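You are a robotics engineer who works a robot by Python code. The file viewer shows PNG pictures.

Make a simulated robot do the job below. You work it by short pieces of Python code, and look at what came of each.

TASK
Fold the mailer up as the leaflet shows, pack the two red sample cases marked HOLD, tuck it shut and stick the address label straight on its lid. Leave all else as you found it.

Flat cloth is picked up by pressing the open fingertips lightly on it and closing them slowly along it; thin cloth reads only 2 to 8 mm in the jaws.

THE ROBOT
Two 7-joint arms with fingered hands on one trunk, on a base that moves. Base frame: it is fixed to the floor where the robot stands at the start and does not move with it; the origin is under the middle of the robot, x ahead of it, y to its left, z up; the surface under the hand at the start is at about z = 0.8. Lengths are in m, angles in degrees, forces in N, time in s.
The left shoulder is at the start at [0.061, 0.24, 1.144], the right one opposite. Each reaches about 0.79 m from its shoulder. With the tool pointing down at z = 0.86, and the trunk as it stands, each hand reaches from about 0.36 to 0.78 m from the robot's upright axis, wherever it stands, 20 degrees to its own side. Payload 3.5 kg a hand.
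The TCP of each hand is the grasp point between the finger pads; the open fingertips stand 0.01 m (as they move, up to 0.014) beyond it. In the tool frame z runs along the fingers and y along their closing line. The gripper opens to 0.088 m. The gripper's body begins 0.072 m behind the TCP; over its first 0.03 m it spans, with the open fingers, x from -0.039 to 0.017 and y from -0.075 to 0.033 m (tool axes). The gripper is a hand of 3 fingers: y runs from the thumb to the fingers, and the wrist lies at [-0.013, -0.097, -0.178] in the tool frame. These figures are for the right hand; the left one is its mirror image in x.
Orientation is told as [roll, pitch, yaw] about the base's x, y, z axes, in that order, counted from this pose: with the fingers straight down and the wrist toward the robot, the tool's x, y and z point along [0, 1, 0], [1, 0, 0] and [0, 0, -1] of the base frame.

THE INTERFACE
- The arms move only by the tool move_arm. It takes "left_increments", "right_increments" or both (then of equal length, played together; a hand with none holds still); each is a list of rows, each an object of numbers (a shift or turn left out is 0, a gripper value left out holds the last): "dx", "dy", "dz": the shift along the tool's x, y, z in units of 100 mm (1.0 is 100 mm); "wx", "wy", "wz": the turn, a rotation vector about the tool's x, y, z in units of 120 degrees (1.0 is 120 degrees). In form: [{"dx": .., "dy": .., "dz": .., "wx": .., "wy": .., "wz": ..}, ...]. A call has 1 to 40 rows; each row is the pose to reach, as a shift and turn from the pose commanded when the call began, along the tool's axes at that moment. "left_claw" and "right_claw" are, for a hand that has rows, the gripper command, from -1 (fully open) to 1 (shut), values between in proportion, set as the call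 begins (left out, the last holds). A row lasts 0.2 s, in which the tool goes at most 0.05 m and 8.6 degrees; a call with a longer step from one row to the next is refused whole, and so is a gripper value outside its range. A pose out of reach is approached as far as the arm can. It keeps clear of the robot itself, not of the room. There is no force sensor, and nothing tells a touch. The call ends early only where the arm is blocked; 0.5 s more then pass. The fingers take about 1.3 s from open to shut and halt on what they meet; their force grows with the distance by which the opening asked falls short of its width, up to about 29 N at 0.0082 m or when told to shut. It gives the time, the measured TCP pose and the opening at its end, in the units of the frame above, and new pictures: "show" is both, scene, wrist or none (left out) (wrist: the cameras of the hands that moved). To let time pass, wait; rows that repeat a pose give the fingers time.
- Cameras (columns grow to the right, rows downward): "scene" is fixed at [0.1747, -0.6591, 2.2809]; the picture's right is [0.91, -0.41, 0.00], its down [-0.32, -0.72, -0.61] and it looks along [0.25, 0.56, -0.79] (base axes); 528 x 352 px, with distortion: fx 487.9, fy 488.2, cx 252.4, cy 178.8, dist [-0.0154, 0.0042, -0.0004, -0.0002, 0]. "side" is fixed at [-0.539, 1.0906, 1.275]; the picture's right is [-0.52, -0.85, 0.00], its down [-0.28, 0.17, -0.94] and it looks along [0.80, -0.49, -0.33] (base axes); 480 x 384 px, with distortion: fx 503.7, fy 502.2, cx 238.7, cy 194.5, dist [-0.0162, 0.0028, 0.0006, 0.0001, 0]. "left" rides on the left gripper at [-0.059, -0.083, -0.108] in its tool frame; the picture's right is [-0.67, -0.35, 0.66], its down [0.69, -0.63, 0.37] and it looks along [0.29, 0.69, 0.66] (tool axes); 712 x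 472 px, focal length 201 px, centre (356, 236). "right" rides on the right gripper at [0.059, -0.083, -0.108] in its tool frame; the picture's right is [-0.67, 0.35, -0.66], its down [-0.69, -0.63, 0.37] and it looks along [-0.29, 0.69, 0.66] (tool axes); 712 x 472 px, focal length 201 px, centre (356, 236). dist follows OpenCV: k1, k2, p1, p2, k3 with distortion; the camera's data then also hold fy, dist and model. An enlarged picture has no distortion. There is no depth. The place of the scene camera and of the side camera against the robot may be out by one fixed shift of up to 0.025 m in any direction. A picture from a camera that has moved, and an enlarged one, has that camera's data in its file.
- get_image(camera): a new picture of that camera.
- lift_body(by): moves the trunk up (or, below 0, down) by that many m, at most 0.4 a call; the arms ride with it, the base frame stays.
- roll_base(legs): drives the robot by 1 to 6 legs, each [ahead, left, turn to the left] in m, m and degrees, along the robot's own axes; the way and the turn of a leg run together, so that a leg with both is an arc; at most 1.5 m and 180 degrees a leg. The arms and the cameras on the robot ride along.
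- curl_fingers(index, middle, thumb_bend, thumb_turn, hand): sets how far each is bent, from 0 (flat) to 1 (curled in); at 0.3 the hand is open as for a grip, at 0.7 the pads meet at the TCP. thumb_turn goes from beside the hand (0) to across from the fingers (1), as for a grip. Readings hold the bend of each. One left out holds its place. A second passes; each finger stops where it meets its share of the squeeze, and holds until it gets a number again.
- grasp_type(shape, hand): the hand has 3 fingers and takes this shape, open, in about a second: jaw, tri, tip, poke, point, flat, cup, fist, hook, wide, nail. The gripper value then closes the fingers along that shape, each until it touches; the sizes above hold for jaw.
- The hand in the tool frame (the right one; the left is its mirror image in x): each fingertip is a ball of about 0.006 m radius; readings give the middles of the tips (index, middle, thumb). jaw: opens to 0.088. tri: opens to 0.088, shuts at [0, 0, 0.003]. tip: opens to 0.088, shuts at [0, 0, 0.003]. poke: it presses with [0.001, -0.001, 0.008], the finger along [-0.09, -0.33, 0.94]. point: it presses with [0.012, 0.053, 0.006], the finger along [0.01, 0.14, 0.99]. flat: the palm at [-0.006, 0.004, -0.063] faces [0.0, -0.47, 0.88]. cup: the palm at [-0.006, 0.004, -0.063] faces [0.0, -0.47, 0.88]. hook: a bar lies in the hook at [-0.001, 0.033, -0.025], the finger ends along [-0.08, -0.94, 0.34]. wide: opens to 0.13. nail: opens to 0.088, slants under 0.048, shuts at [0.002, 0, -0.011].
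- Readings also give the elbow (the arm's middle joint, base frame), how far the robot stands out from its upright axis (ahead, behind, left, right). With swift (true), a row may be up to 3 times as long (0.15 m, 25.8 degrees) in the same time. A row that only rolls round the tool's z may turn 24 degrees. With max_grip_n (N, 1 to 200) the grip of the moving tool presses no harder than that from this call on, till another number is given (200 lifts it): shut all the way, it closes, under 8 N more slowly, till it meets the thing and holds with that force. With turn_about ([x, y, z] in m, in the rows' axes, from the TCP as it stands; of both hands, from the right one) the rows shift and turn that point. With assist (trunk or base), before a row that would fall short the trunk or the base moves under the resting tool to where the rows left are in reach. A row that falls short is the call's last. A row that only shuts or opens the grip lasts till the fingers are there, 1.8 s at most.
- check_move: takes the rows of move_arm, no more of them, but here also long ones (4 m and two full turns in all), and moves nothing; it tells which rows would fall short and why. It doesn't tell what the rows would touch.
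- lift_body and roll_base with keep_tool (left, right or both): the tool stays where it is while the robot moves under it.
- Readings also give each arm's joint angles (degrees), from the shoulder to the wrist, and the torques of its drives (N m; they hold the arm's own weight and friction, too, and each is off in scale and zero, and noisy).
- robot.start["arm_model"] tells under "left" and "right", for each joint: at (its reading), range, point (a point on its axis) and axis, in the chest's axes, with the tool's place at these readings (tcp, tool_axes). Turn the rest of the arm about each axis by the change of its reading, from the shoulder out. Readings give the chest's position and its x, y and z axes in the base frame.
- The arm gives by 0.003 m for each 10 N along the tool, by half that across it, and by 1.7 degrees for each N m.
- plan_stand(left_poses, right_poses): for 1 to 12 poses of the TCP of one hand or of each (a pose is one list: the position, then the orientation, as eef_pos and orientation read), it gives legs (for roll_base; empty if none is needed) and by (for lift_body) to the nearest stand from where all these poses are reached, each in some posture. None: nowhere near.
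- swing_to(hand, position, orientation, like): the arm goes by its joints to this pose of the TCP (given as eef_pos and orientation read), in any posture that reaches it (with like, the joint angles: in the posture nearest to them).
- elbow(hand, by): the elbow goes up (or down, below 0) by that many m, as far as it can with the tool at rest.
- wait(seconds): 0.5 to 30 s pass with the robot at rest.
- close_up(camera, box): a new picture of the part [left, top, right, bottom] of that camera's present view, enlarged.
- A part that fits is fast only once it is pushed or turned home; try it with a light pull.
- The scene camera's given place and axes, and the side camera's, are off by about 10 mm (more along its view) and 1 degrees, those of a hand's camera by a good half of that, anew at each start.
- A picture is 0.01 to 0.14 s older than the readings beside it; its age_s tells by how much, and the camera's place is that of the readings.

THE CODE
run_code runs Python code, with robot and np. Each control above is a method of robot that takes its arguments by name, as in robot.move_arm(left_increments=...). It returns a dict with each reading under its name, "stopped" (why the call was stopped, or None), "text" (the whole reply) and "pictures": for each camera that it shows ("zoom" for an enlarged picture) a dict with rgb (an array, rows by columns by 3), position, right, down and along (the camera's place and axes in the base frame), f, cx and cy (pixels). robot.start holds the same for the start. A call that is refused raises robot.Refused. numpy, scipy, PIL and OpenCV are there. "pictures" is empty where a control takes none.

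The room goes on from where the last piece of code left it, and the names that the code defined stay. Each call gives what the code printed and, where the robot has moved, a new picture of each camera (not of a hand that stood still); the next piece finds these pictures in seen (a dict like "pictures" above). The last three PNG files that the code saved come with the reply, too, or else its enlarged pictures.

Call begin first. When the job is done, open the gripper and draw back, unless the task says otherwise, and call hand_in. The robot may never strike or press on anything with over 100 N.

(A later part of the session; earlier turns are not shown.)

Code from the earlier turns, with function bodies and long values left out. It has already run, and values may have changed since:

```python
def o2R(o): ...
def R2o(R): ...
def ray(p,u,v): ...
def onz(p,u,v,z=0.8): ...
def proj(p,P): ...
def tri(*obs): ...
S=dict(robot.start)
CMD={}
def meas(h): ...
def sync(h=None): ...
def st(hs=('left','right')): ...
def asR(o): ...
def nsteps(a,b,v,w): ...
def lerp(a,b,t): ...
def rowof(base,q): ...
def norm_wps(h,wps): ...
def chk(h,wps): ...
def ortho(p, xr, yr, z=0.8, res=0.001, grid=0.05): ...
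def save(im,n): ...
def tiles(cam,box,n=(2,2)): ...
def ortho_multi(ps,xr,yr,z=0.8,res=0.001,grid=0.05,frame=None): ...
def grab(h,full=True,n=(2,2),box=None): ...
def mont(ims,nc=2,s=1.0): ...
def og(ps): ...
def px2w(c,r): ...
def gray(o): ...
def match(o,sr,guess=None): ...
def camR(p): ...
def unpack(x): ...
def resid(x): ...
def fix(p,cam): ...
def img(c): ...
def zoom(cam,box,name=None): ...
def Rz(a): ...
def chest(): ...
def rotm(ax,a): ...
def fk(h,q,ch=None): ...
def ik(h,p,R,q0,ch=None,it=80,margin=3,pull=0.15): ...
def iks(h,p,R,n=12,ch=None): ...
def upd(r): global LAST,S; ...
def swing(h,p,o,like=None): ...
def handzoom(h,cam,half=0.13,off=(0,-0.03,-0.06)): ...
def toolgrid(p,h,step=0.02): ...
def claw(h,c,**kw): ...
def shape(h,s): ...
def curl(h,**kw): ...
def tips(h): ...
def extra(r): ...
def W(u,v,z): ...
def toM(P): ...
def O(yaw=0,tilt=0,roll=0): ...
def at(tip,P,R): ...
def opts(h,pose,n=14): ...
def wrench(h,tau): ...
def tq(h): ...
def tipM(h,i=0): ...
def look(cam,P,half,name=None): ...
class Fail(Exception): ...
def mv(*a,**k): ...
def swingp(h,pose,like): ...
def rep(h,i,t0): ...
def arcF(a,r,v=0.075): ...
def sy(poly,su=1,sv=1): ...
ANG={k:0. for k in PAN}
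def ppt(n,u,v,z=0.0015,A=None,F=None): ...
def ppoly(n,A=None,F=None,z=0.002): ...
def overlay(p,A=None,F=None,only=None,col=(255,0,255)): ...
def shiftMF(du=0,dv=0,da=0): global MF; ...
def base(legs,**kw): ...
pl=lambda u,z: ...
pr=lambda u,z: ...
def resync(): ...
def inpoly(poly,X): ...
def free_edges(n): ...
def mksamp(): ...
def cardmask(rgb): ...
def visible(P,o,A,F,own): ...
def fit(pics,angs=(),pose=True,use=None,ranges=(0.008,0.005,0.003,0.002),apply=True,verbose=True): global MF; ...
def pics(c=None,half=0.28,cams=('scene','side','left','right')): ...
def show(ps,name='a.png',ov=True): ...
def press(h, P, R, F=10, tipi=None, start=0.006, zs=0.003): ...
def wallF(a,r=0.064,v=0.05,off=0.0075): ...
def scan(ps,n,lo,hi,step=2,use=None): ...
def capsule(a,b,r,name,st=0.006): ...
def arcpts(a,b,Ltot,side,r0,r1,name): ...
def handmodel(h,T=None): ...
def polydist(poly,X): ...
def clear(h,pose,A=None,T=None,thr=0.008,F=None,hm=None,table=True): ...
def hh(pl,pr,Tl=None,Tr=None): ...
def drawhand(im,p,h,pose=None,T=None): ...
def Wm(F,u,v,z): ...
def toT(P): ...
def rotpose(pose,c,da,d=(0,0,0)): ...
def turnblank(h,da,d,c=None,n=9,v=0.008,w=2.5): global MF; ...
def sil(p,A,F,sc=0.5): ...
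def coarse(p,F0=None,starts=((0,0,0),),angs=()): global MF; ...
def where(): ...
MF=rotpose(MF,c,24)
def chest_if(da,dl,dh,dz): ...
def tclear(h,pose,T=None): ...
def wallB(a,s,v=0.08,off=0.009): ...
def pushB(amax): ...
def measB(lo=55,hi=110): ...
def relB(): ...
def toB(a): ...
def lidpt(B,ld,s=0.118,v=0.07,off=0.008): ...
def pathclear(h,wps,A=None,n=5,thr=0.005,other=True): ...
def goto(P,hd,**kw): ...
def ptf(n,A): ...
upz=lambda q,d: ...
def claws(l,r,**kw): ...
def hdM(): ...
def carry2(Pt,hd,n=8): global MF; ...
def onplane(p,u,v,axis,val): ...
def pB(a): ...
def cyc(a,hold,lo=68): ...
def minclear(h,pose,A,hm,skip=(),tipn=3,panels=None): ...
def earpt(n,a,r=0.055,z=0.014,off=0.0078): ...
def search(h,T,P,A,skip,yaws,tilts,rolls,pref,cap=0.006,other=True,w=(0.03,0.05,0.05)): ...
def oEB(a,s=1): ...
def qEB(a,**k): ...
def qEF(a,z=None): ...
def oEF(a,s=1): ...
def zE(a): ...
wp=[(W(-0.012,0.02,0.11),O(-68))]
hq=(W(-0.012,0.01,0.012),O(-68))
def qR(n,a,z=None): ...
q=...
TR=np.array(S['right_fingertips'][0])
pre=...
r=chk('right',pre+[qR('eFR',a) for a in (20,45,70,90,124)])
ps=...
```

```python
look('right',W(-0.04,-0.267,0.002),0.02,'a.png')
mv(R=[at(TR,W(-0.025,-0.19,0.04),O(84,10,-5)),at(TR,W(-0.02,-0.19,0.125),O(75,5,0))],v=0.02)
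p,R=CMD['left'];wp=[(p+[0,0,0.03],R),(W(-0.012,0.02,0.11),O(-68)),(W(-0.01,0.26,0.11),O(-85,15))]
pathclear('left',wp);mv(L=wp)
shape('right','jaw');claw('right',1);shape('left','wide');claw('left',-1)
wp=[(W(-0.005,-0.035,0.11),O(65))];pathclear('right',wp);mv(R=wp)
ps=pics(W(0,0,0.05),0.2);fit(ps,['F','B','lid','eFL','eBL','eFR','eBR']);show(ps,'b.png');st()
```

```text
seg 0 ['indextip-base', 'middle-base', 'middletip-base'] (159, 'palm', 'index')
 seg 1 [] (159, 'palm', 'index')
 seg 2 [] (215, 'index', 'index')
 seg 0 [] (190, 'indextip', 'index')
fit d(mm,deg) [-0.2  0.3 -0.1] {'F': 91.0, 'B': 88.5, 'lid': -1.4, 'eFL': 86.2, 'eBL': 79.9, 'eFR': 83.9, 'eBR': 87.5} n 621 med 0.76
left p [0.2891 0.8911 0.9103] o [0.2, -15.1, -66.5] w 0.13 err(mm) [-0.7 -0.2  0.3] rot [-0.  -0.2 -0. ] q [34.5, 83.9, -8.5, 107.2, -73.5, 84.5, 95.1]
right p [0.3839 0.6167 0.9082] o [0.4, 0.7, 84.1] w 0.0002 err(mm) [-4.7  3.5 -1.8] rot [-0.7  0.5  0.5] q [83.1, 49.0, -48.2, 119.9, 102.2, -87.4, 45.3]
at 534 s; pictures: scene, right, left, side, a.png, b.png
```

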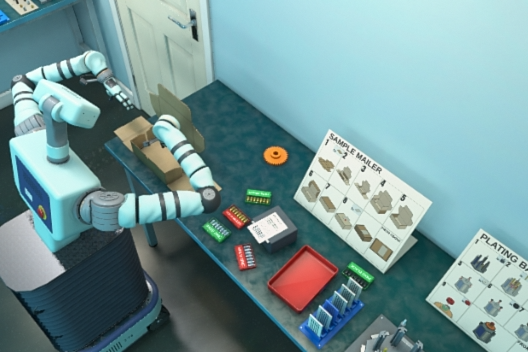

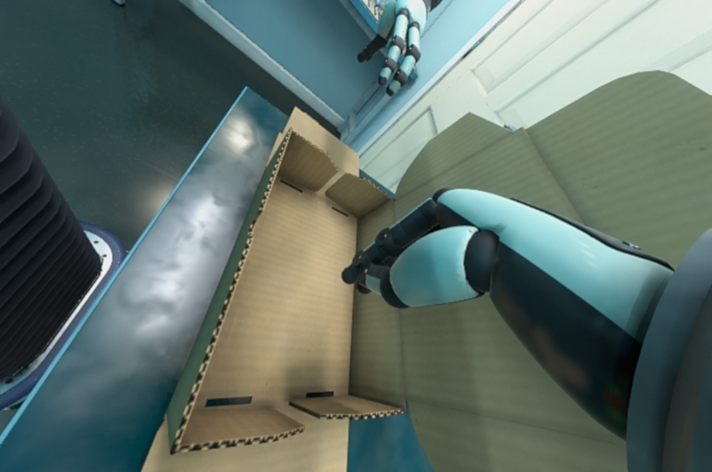

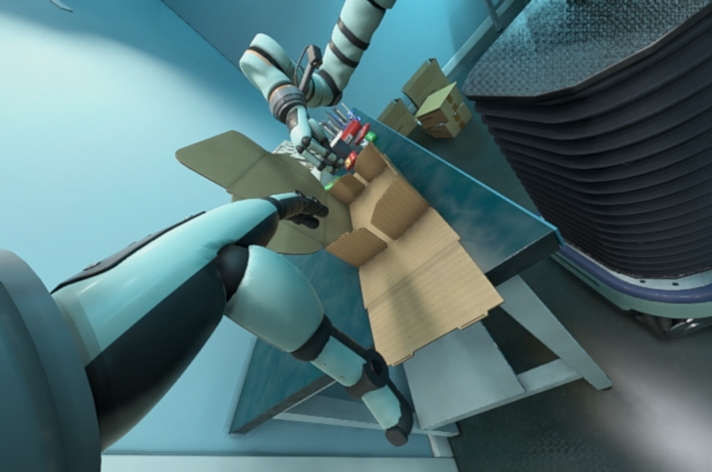

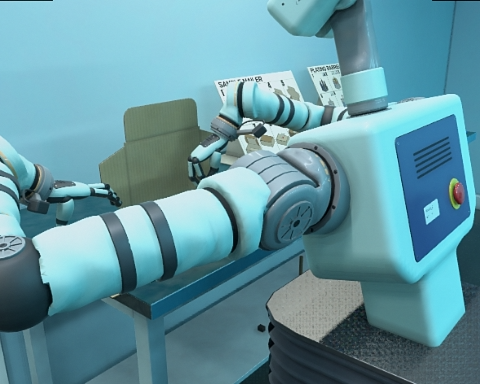

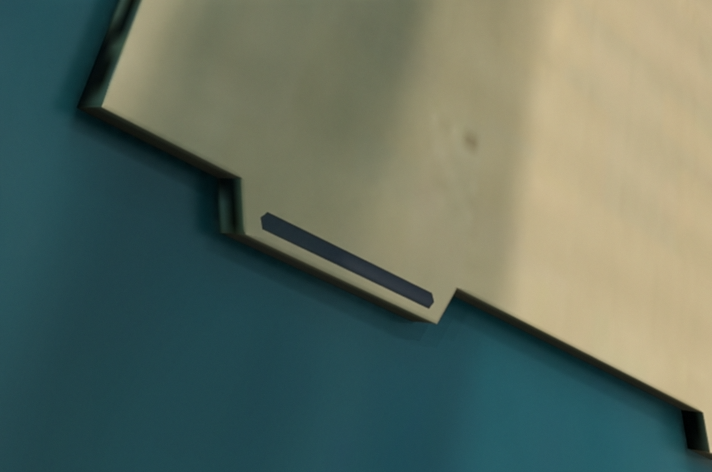

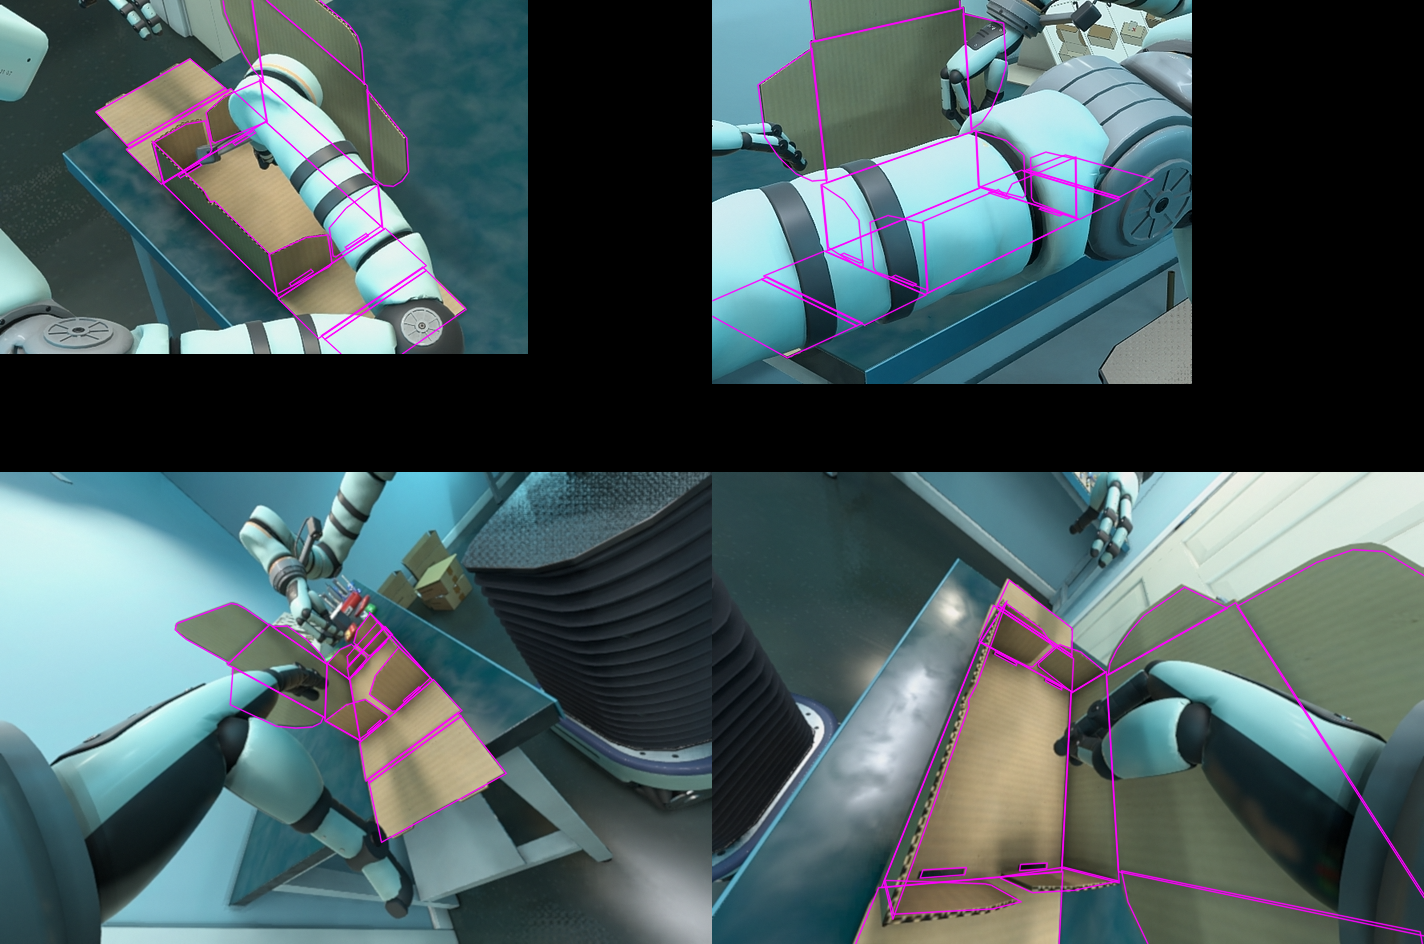

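```python
press('right',(-0.005,-0.035),O(65),22)
TL=np.array(S['left_fingertips'][0]);TLm=np.array(S['left_fingertips'][:2]).mean(0);print(S['left_fingertips'])
def outpt(a,r,s=1,off=0.0085,u=0.0):
    a=np.radians(a);return W(u,s*(0.115+r*np.cos(a)+off*np.sin(a)),0.002+r*np.sin(a)-off*np.cos(a))
pre=[at(TLm,W(0,0.30,0.05),O(-88,30)),at(TLm,W(0,0.29,-0.02),O(-88,35)),at(TLm,W(0,0.252,-0.02),O(-88,35))]
PO=[(8,0.137,35),(20,0.13,35),(32,0.105,35),(45,0.082,32),(60,0.068,28),(75,0.064,22),(88,0.063,18)]
WO=[at(TLm,outpt(a,r),O(-88,t)) for a,r,t in PO]
pathclear('left',pre)
for (a,r,t),q in zip(PO,WO): print(a,clear('left',q,{**ANG,'oL':a,'eFL':90,'eBL':90},table=False),tclear('left',q))
chk('left',pre+WO)
```

```text
press right tips z [0.0091 0.0106 0.0124] F [ -2.1   0.5 -17.2]
[[-0.0038, 0.0717, -0.0124], [0.0089, 0.0714, -0.0122], [0.001, -0.0711, -0.0131]]
 seg 0 [] (214, 'indextip', 'palm')
 seg 1 [] (291, 'indextip', 'index')
 seg 2 ['index-iL', 'middle-iL'] (255, 'indextip', 'index')
8 ['index-iL -8', 'indextip-iL 0', 'middle-iL -6', 'middletip-iL 1'] ('indextip', 13)
20 ['index-iL -7', 'indextip-iL 0', 'middle-iL -8', 'middletip-iL 1'] ('middletip', 32)
32 ['index-iL -4', 'indextip-iL 0', 'middle-iL -8', 'middletip-iL 1'] ('middletip', 44)
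45 ['index-oL 7', 'indextip-oL 4', 'middle-oL 7', 'middletip-oL 4', 'index-sL 3', 'indextip-sL 1', 'middle-sL 2', 'middletip-sL 1', 'index-iL -1', 'indextip-iL 0', 'middle-iL -4', 'middletip-iL 1'] ('middletip', 48)
60 ['index-oL -0', 'indextip-oL 0', 'middle-oL -1', 'middletip-oL 1', 'index-sL -0', 'indextip-sL 2', 'middle-sL -1', 'middletip-sL 2', 'index-iL 1', 'indextip-iL 6', 'middle-iL -1', 'middletip-iL 7'] ('thumbtip', 39)
75 ['index-oL 1', 'indextip-oL 0', 'middle-oL -0', 'middletip-oL 1', 'index-sL 1', 'indextip-sL 4', 'middle-sL 0', 'middletip-sL 5', 'index-iL 4', 'middle-iL 1'] ('thumbtip', 30)
88 ['indextip-eFL 8', 'middletip-eBL 8', 'index-oL 2', 'indextip-oL 0', 'middle-oL 1', 'middletip-oL 1', 'index-sL 3', 'indextip-sL 5', 'middle-sL 2', 'middletip-sL 6', 'index-iL 6', 'middle-iL 3'] ('thumbtip', 26)
every row is in reach
left fingertips at the last pose, as now bent (base frame): [[0.334, 0.766, 0.866], [0.347, 0.77, 0.865], [0.291, 0.894, 0.822]]
at 536 s; pictures: scene, right, side
```

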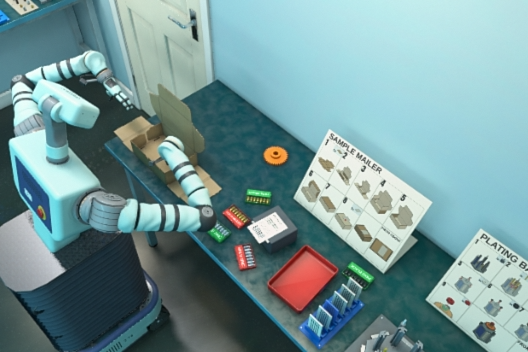

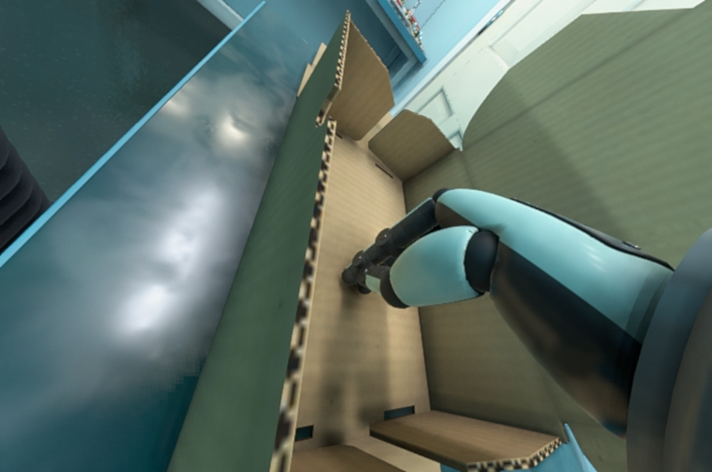

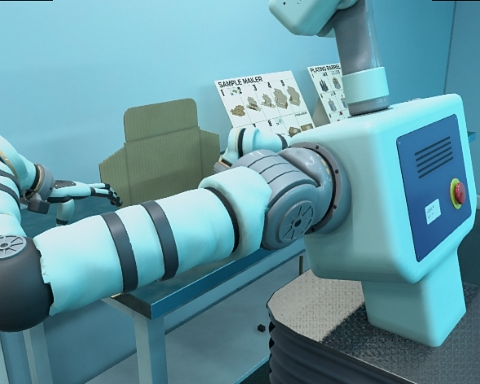

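```python
mv(L=(W(0.0,0.27,0.10),O(-85,10)))
shape('left','point');TL=np.array(S['left_fingertips'][0]);print(TL)
def qL(n,a,z=None): return at(TL,earpt(n,a,z=np.interp(a,[75,132],[0.025,0.012]) if z is None else z),(oEB if n[1]=='B' else oEF)(a,1))
pre=[at(TL,W(0.03,0.18,0.05),oEB(60)),qL('eBL',62)];pathclear('left',pre)
mv(L=pre[0]);sync('left');TL=np.array(S['left_fingertips'][0]);mv(L=qL('eBL',62),v=0.015)
mv(L=[qL('eBL',a) for a in np.linspace(70,133,8)],v=0.009);mv(L=[qL('eBL',a,0.012) for a in np.linspace(125,70,7)],v=0.008)
mv(L=[at(TL,W(0.0,0.16,0.025),O(-85,10,0)),qL('eFL',62)],v=0.015)
mv(L=[qL('eFL',a) for a in np.linspace(70,132,8)],v=0.009);mv(L=[qL('eFL',a,0.012) for a in np.linspace(125,70,7)],v=0.008)
mv(L=[at(TL,W(-0.02,0.19,0.04),O(-85,10,0)),(W(-0.0,0.27,0.11),O(-85,5))])
ANG.update(eFL=88,eBL=88);ps=pics(W(0,0.08,0.05),0.16);fit(ps,['F','B','eFL','eBL']);show(ps,'b.png')
```

```text
[-0.0117  0.0539 -0.0008]
 seg 0 [] (175, 'index', 'index')
 seg 1 [] (142, 'index', 'middle')
fit d(mm,deg) [0.1 0.4 0.1] {'F': 89.6, 'B': 86.0, 'eFL': 85.7, 'eBL': 88.1} n 563 med 0.55
at 556 s; pictures: scene, left, side, b.png
```

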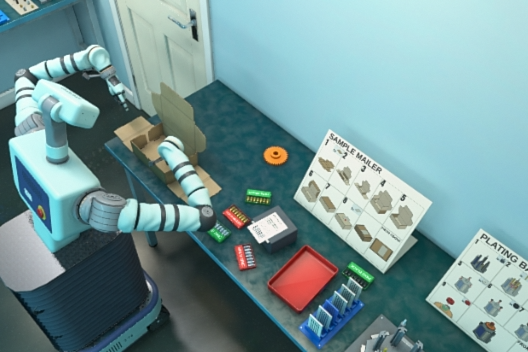

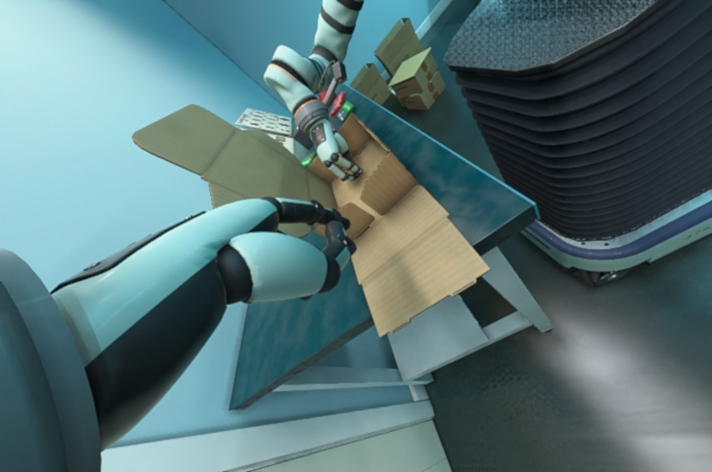

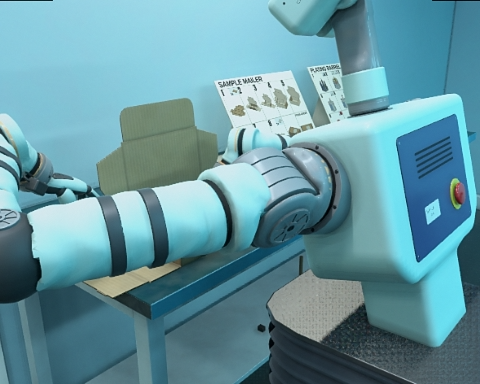

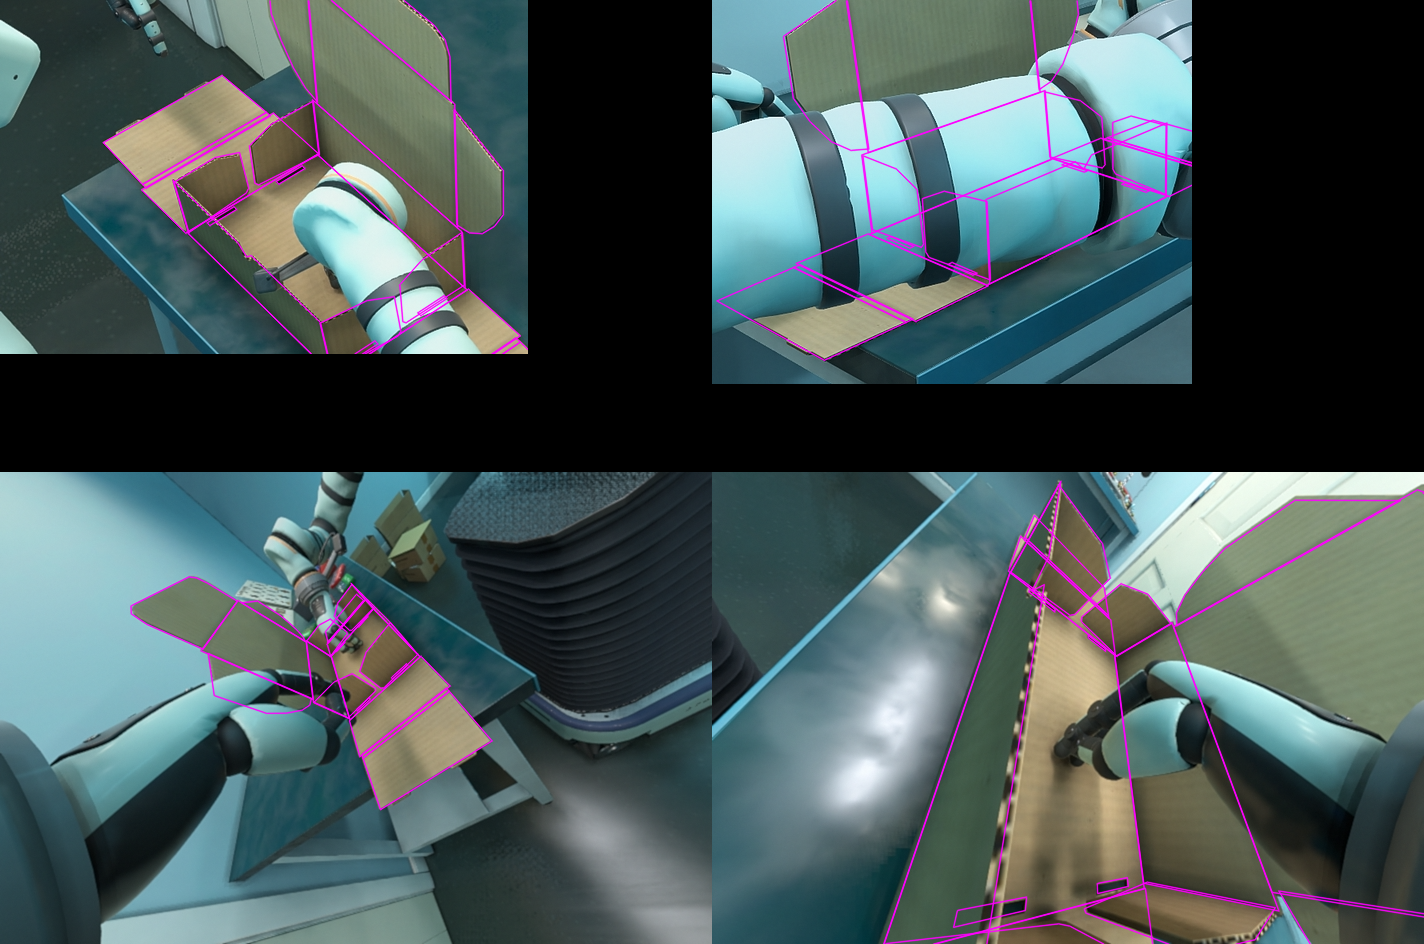

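```python
shape('left','wide');claw('left',-1);TLm=np.array(S['left_fingertips'][:2]).mean(0);print(S['left_fingertips'])
pre=[at(TLm,W(0,0.30,0.05),O(-88,30)),at(TLm,W(0,0.29,-0.028),O(-88,38)),at(TLm,W(0,0.252,-0.028),O(-88,38))]
PO=[(2,0.137,38),(10,0.135,38),(20,0.128,38),(32,0.103,37),(45,0.08,34),(60,0.067,29),(75,0.063,24),(87,0.062,20)]
WO=[at(TLm,outpt(a,r),O(-88,t)) for a,r,t in PO]
mv(L=pre[:2],v=0.025);sync('left');mv(L=pre[2],v=0.012);t0=tq('left')
mv(L=WO[:5],v=0.01);rep('left',0,t0)
ANG.update(oL=45,sL=2,iL=2);ps=pics(W(0,0.12,0.05),0.16);fit(ps,['oL','iL','F','B'],ranges=(0.012,0.008,0.004,0.002));show(ps,'a.png')
mv(L=WO[5:],v=0.008);rep('left',0,t0)
ANG.update(oL=86,sL=1,iL=1);ps=pics(W(0,0.12,0.06),0.16);fit(ps,['oL','iL','F','B'],ranges=(0.012,0.008,0.004,0.002));show(ps,'b.png')
```

```text
[[-0.005, 0.0707, -0.0119], [0.0091, 0.071, -0.0114], [-0.001, -0.0707, -0.0132]]
[-0.0058  0.179   0.0508] [-0.005, 0.0707, -0.0119] F [ 0.5 -2.   0.9]
fit d(mm,deg) [-0.1 -0.5  0.2] {'oL': 45.3, 'iL': 9.1, 'F': 91.1, 'B': 86.2} n 362 med 0.47
[-0.0053  0.1278  0.0624] [-0.0048, 0.0697, -0.0115] F [ 2.9 -3.8 -0.1]
fit d(mm,deg) [ 0.3  0.1 -0.1] {'oL': 85.0, 'iL': 1.8, 'F': 91.0, 'B': 86.2} n 402 med 0.54
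at 567 s; pictures: scene, left, side, a.png, b.png
```

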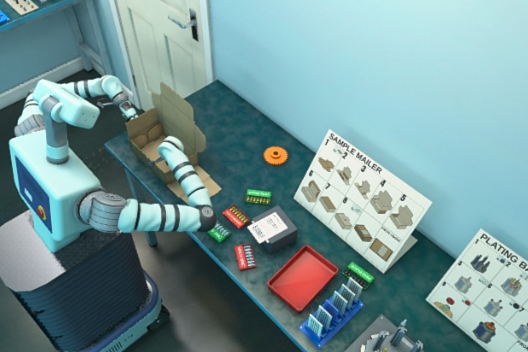

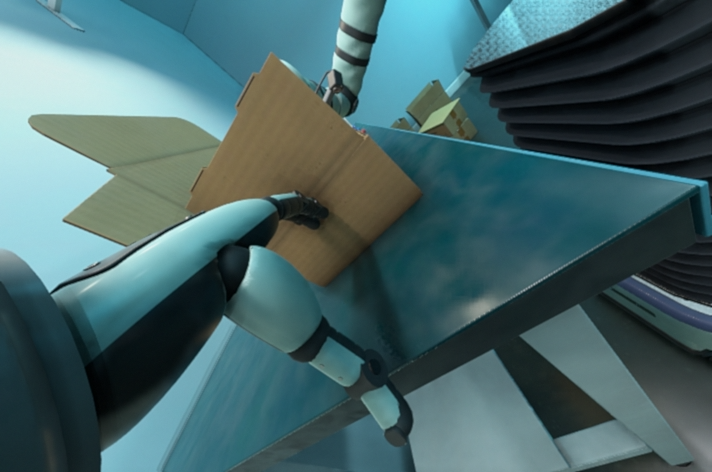

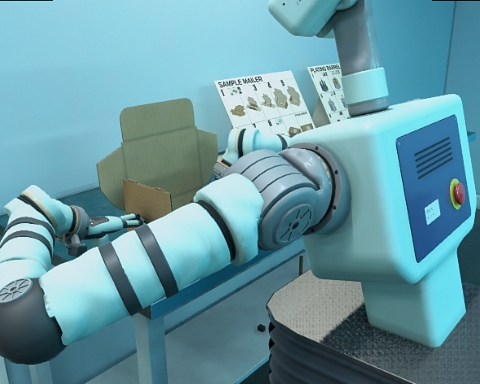

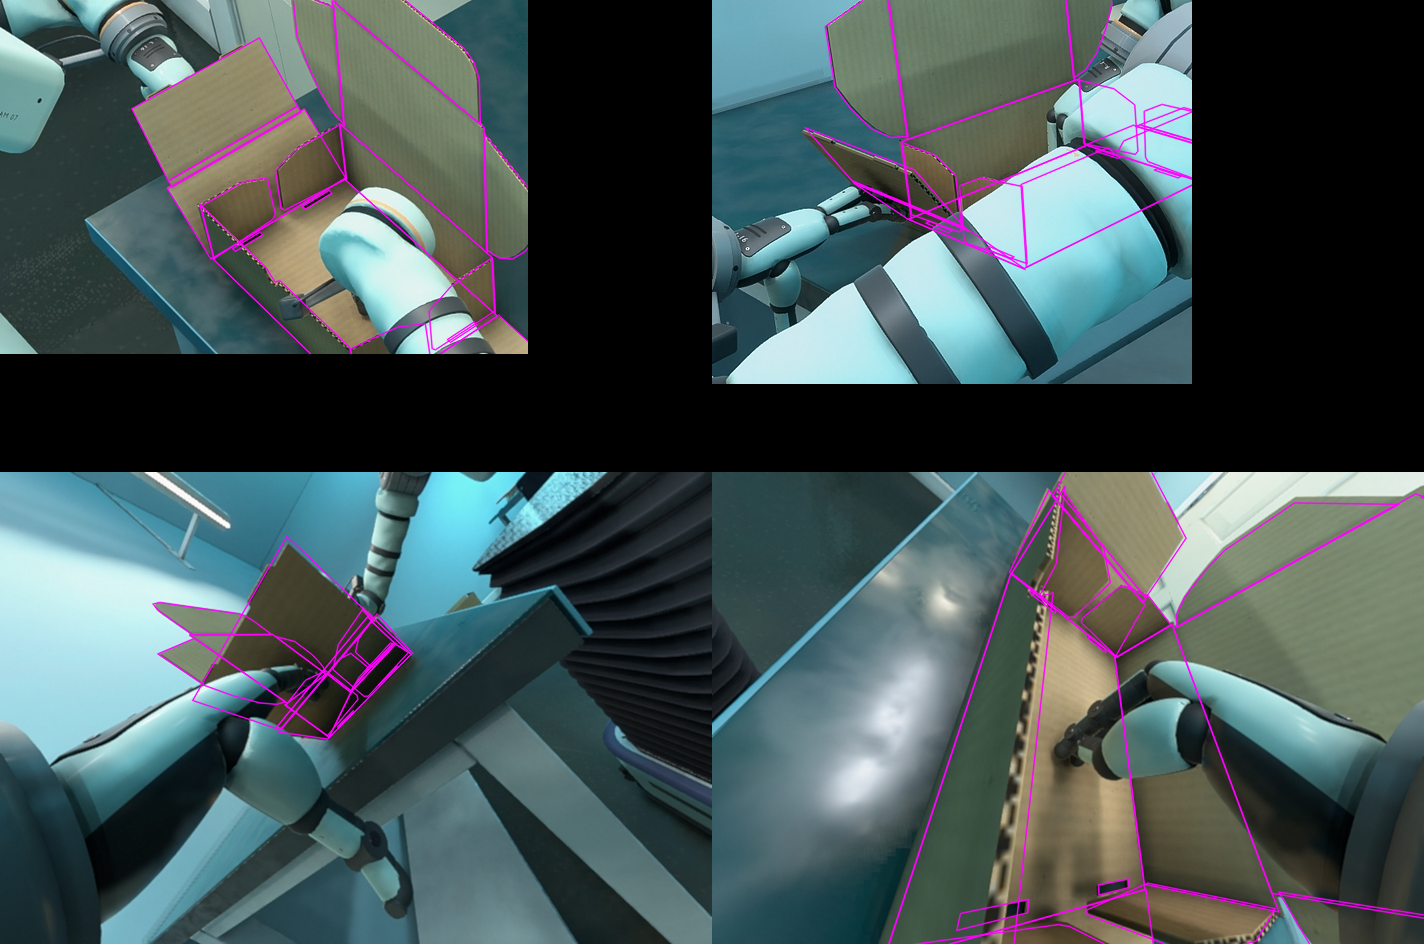

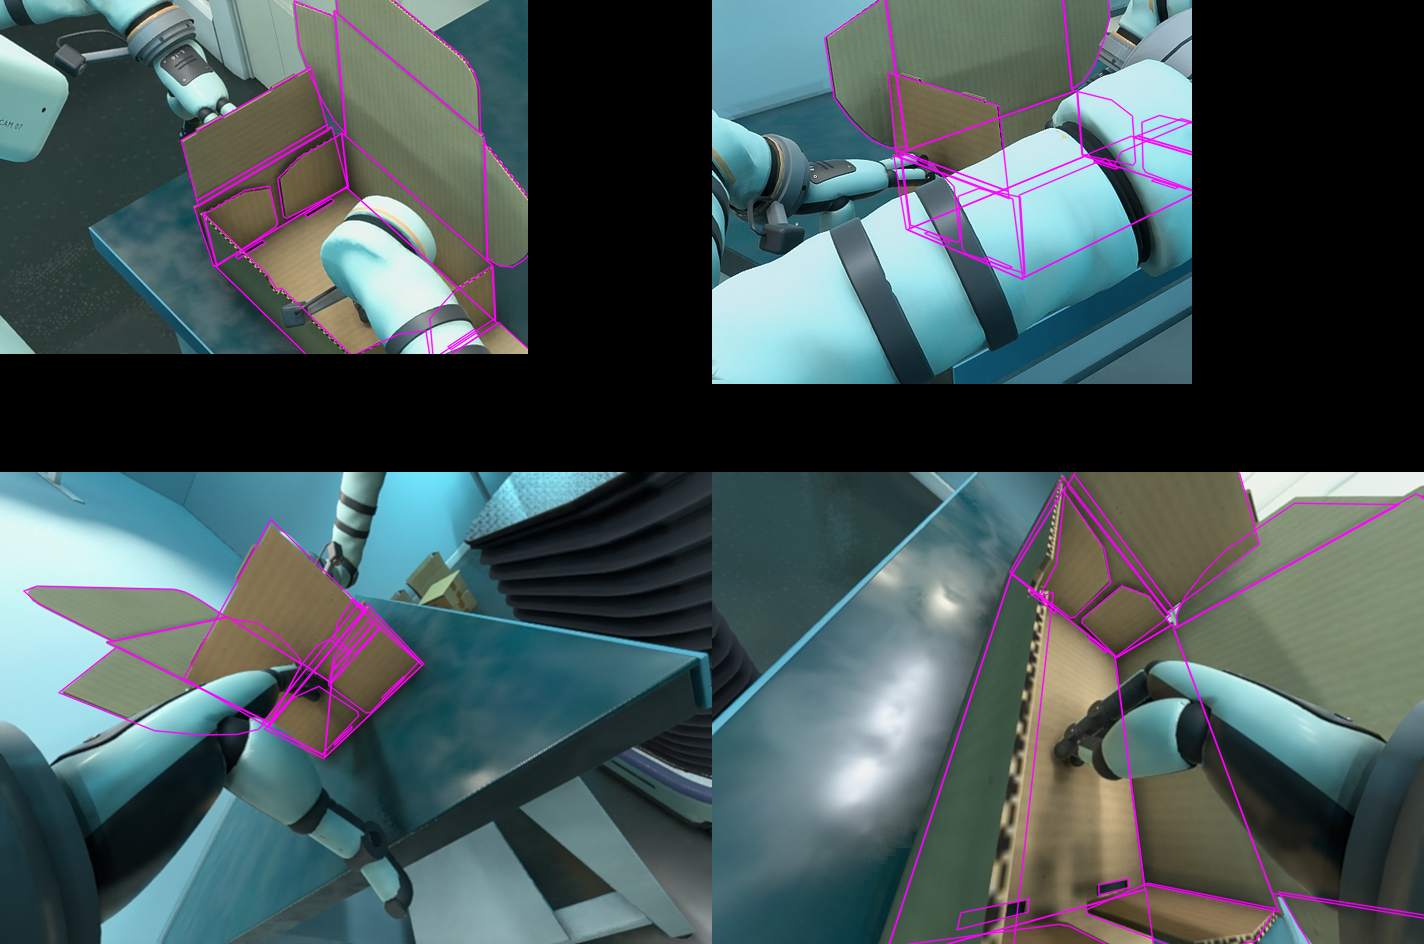

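```python
def sideA(o,ph,s='L'): return {**ANG,'o'+s:o,'s'+s:ph/2,'i'+s:ph/2}
def jawT(h,w):
    y=w/2+0.006;m=1 if h=='right' else -1
    return np.array([[0.005*m,y,0.002],[-0.009*m,y,0.003],[0,-y,0.001]])
def rollpose(h,o,ph,r,zT=None,w=None,tilt=None,u=0.0,vT=0.1228):
    s=1 if h=='left' else -1;n='L' if s==1 else 'R'
    F=toM(ppt('i'+n,u,s*(0.1945+r),-0.0062,A=sideA(o,ph,n)))
    if zT is not None:
        d=np.array([vT-s*F[1],F[2]-zT]);w=np.hypot(*d)-0.012;tilt=np.degrees(np.arctan2(d[1],d[0]))
    return at([0,w/2+0.006,0.0025],W(*F),O(-90*s,tilt)),w,tilt
RP=[(48,0,0.05,None,0.064,32),(70,15,0.052,None,0.064,30),(90,32,0.055,None,0.064,28),(90,52,0.055,None,0.064,26),(90,72,0.055,None,0.064,23),
    (90,90,0.055,0.058,0,0),(90,105,0.054,0.057,0,0),(90,120,0.052,0.055,0,0),(90,135,0.049,0.052,0,0),(90,150,0.046,0.048,0,0),(90,165,0.043,0.045,0,0),(90,180,0.042,0.042,0,0)]
for o,ph,r,zT,w,t in RP:
    q,w,t=rollpose('left',o,ph,r,zT,w,t);T=jawT('left',w)
    print(o,ph,'w',round(w,3),'tilt',round(t),[c for c in clear('left',q,sideA(o,ph),T,thr=0.004,table=False)],hh(q,meas('right'),T),np.round(toM(q[0]+q[1]@T[2]),3))
print([c for c in clear('right',meas('right'),sideA(90,110),thr=0.03) if 'iL' in c])
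```

```text
48 0 w 0.064 tilt 32 ['index-iL -8', 'indextip-iL 0', 'middle-iL -7', 'middletip-iL 0'] (202, 'middle', 'palm') [0.    0.273 0.054]
70 15 w 0.064 tilt 30 ['index-iL -2', 'indextip-iL 0', 'middle-iL -3', 'middletip-iL -0'] (157, 'middletip', 'palm') [0.    0.221 0.091]
90 32 w 0.064 tilt 28 ['index-iL 2', 'indextip-iL 1', 'middle-iL 1', 'middletip-iL -0'] (100, 'middletip', 'palm') [0.    0.159 0.098]
90 52 w 0.064 tilt 26 ['index-iL 4', 'indextip-iL 1', 'middle-iL 3', 'middletip-iL -0'] (80, 'indextip', 'palm') [0.    0.143 0.089]
90 72 w 0.064 tilt 23 ['indextip-iL 1', 'middletip-iL -0'] (62, 'indextip', 'palm') [0.    0.132 0.077]
90 90 w 0.062 tilt 24 ['thumbtip-eFL 0', 'thumbtip-eBL 4', 'thumbtip-oL 0', 'indextip-iL 1', 'middletip-iL -0'] (50, 'index', 'palm') [0.    0.123 0.059]
90 105 w 0.057 tilt 13 ['thumbtip-eFL -0', 'thumbtip-eBL 4', 'thumb-oL 4', 'thumbtip-oL 0', 'indextip-iL 1', 'middletip-iL -0'] (45, 'index', 'palm') [0.    0.123 0.058]
90 120 w 0.051 tilt 4 ['thumb-eFL 3', 'thumbtip-eFL -1', 'thumbtip-eBL 3', 'thumb-oL 3', 'thumbtip-oL -0', 'indextip-iL 1', 'middletip-iL -0'] (43, 'index', 'palm') [0.    0.123 0.056]
90 135 w 0.042 tilt -4 ['thumb-eFL 1', 'thumbtip-eFL -1', 'thumbtip-eBL 3', 'thumb-oL 2', 'thumbtip-oL -0', 'indextip-iL 1', 'middletip-iL -0'] (44, 'middle', 'palm') [0.    0.123 0.053]
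90 150 w 0.033 tilt -9 ['thumb-eFL 0', 'thumbtip-eFL -1', 'thumbtip-eBL 3', 'thumb-oL 2', 'thumbtip-oL -0', 'indextip-iL 1', 'middletip-iL -0'] (48, 'middle', 'index') [0.    0.123 0.049]
90 165 w 0.022 tilt -14 ['thumb-eFL -0', 'thumbtip-eFL -2', 'thumbtip-eBL 3', 'thumb-oL 1', 'thumbtip-oL -1', 'indextip-iL 0', 'middletip-iL -0'] (51, 'middle', 'index') [0.    0.122 0.046]
90 180 w 0.012 tilt -22 ['thumb-eFL -1', 'thumbtip-eFL -2', 'thumb-eBL 3', 'thumbtip-eBL 2', 'thumb-oL 0', 'thumbtip-oL -1', 'thumb-sL 3', 'indextip-iL 0', 'middletip-iL 0'] (54, 'middle', 'index') [0.    0.122 0.043]
[]
at 567 s; pictures: none, as the robot has not moved
```

```python
import inspect
print(RP)
print(ANG)
st()
```

```text
[(48, 0, 0.05, None, 0.064, 32), (70, 15, 0.052, None, 0.064, 30), (90, 32, 0.055, None, 0.064, 28), (90, 52, 0.055, None, 0.064, 26), (90, 72, 0.055, None, 0.064, 23), (90, 90, 0.055, 0.058, 0, 0), (90, 105, 0.054, 0.057, 0, 0), (90, 120, 0.052, 0.055, 0, 0), (90, 135, 0.049, 0.052, 0, 0), (90, 150, 0.046, 0.048, 0, 0), (90, 165, 0.043, 0.045, 0, 0), (90, 180, 0.042, 0.042, 0, 0)]
{'base': 0.0, 'F': np.float64(90.95244746075767), 'B': np.float64(86.21827238965547), 'lid': np.float64(-1.370518251381232), 'tuck': 0, 'eFL': np.float64(85.6939248871363), 'eBL': np.float64(88.14390994003237), 'dL': 0, 'oL': np.float64(84.99582710556085), 'sL': 1, 'iL': np.float64(1.8242479757779342), 'eFR': np.float64(83.93176661671936), 'eBR': np.float64(87.49685997619976), 'dR': 0.0, 'oR': 0.0, 'sR': 0.0, 'iR': 0.0}
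left p [0.3179 0.8264 0.8276] o [-0.3, -20.1, -68.8] w 0.1294 err(mm) [ 0.3 -0.2 -0.7] rot [-0.2  0.2  0.5] q [38.2, 70.6, -21.7, 107.9, -79.0, 73.9, 97.1]
right p [0.3872 0.6149 0.809 ] o [-0.2, -0.3, 83.1] w 0.0002 err(mm) [-1.   1.5  6.1] rot [ 0.3 -0.2 -0.4] q [68.5, 45.4, -50.9, 119.3, 84.5, -80.5, 38.8]
at 567 s; pictures: none, as the robot has not moved
```

```python
ps=pics();show(ps,'a.png',ov=False)
```

```text
at 567 s; pictures: a.png
```

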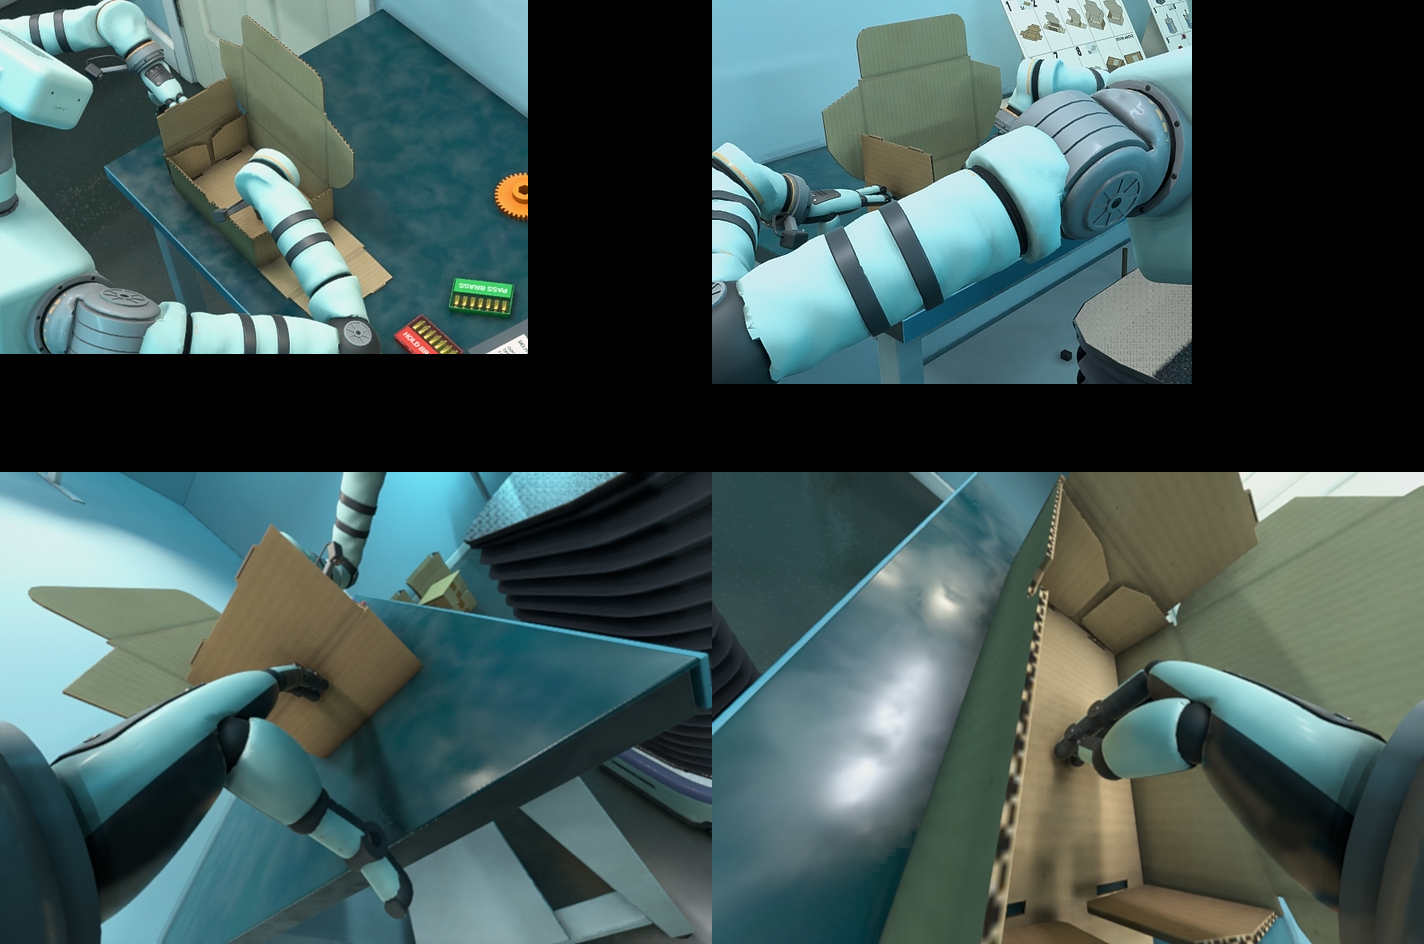

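```python
print(TLm, PO)
def mp(q): return np.round(toM(q[0]),4)
for o,ph,r,zT,w,t in RP:
    q,w_,t_=rollpose('left',o,ph,r,zT,w if w else None,t)
    print(o,ph,mp(q),round(w_,4),round(t_,1),clear('left',q,sideA(o,ph),T=jawT('left',w_),thr=0.004))
bk=[at(TLm,outpt(a,r),O(-88,t)) for a,r,t in PO[::-1][1:4]]
for q in bk: print(mp(q))
```

```text
[ 0.0021  0.0708 -0.0117] [(2, 0.137, 38), (10, 0.135, 38), (20, 0.128, 38), (32, 0.103, 37), (45, 0.08, 34), (60, 0.067, 29), (75, 0.063, 24), (87, 0.062, 20)]
48 0 [0.     0.2413 0.0747] 0.064 32 ['index-iL -8', 'indextip-iL 0', 'middle-iL -7', 'middletip-iL 0']
70 15 [0.     0.1882 0.1112] 0.064 30 ['index-iL -2', 'indextip-iL 0', 'middle-iL -3', 'middletip-iL -0']
90 32 [0.     0.1257 0.1166] 0.064 28 ['index-iL 2', 'indextip-iL 1', 'middle-iL 1', 'middletip-iL -0']
90 52 [0.     0.1091 0.1068] 0.064 26 ['index-iL 4', 'indextip-iL 1', 'middle-iL 3', 'middletip-iL -0']
90 72 [0.     0.0974 0.0925] 0.064 23 ['indextip-iL 1', 'middletip-iL -0']
90 90 [0.     0.0901 0.0752] 0.0617 23.9 ['thumbtip-eFL 0', 'thumbtip-eBL 4', 'thumbtip-oL 0', 'indextip-iL 1', 'middletip-iL -0']
90 105 [0.     0.0898 0.0674] 0.0571 13.3 ['thumbtip-eFL -0', 'thumbtip-eBL 4', 'thumb-oL 4', 'thumbtip-oL 0', 'indextip-iL 1', 'middletip-iL -0']
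90 120 [0.     0.0917 0.0597] 0.0507 4.0 ['thumb-eFL 3', 'thumbtip-eFL -1', 'thumbtip-eBL 3', 'thumb-oL 3', 'thumbtip-oL -0', 'indextip-iL 1', 'middletip-iL -0']
90 135 [0.     0.0955 0.0528] 0.0424 -3.5 ['thumb-eFL 1', 'thumbtip-eFL -1', 'thumbtip-eBL 3', 'thumb-oL 2', 'thumbtip-oL -0', 'indextip-iL 1', 'middletip-iL -0']
90 150 [0.     0.1003 0.0469] 0.0327 -9.1 ['thumb-eFL 0', 'thumbtip-eFL -1', 'thumbtip-eBL 3', 'thumb-oL 2', 'thumbtip-oL -0', 'indextip-iL 1', 'middletip-iL -0']
90 165 [0.     0.1055 0.0431] 0.0224 -14.4 ['thumb-eFL -0', 'thumbtip-eFL -2', 'thumbtip-eBL 3', 'thumb-oL 1', 'thumbtip-oL -1', 'indextip-iL 0', 'middletip-iL -0']
90 180 [0.     0.1106 0.0398] 0.0122 -21.8 ['thumb-eFL -1', 'thumbtip-eFL -2', 'thumb-eBL 3', 'thumbtip-eBL 2', 'thumb-oL 0', 'thumbtip-oL -1', 'thumb-sL 3', 'indextip-iL 0', 'middletip-iL 0']
[-0.0041  0.1994  0.0212]
[-0.004   0.2121  0.0112]
[-0.0039  0.2297  0.0033]
at 567 s; pictures: none, as the robot has not moved
```

```python
sync('left')
# back off outward: follow the spring-back, but higher on the panel so that the hand stays clear
w1=[at(TLm,outpt(a,r),O(-88,t)) for a,r,t in [(75,.07,26),(60,.085,33),(45,.10,40),(36,.115,42)]]
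for q,a in zip(w1,(75,60,48,48)): print(mp(q),clear('left',q,sideA(a,0),thr=0.004))
chk('left',w1)
```

```text
[-0.0041  0.1998  0.0259] ['index-oL 2', 'indextip-oL 1', 'middle-oL 0', 'middletip-oL 1', 'index-sL 2', 'indextip-sL 2', 'middle-sL 0', 'middletip-sL 1', 'index-iL 3', 'middle-iL 1', 'thumbtip-table 1']
[-0.0039  0.2178  0.023 ] ['indextip-sL 3', 'middletip-sL 2', 'index-iL 1', 'indextip-iL 1', 'middle-iL -1', 'middletip-iL 1', 'thumbtip-table -11']
[-0.0037  0.2384  0.0122] ['middle-iL 4', 'thumbtip-table -29']
[-0.0036  0.2578  0.0067] ['thumbtip-table -37']
every row is in reach
left fingertips at the last pose, as now bent (base frame): [[0.307, 0.848, 0.862], [0.321, 0.852, 0.862], [0.275, 0.949, 0.769]]
at 567 s; pictures: scene, side
```

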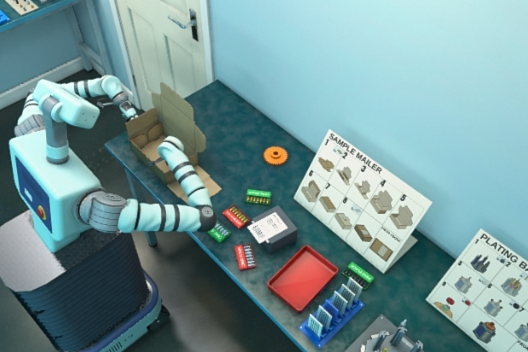

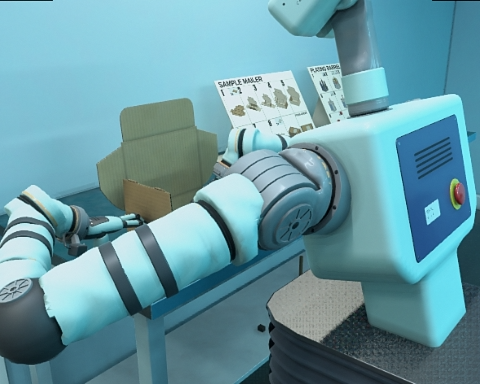

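```python
print([tclear('left',q) for q in w1])
w1.append((w1[-1][0]+MF[1]@[0,0.02,0.035],w1[-1][1]))
print(mp(w1[-1]),clear('left',w1[-1],sideA(48,0),thr=0.01,table=False))
mv(L=w1,v=0.05)
ps=pics();fit(ps,[],pose=True,use=['F','lid','tuck','dL','dR','oR','iR']);scan(ps,'oL',30,75,use=['iL']);fit(ps,['oL','iL'],pose=False)
show(ps)
```

```text
[('thumbtip', 27), ('thumbtip', 41), ('thumbtip', 58), ('indextip', 56)]
[-0.0036  0.2778  0.0417] []
fit d(mm,deg) [-0.3 -0.6  0.2] {} n 139 med 0.61
scan oL [(48, 4167), (46, 3680), (50, 3261), (44, 2925)]
fit d(mm,deg) [0. 0. 0.] {'oL': 48.7, 'iL': 3.3} n 406 med 0.76
at 568 s; pictures: scene, left, side, a.png
```

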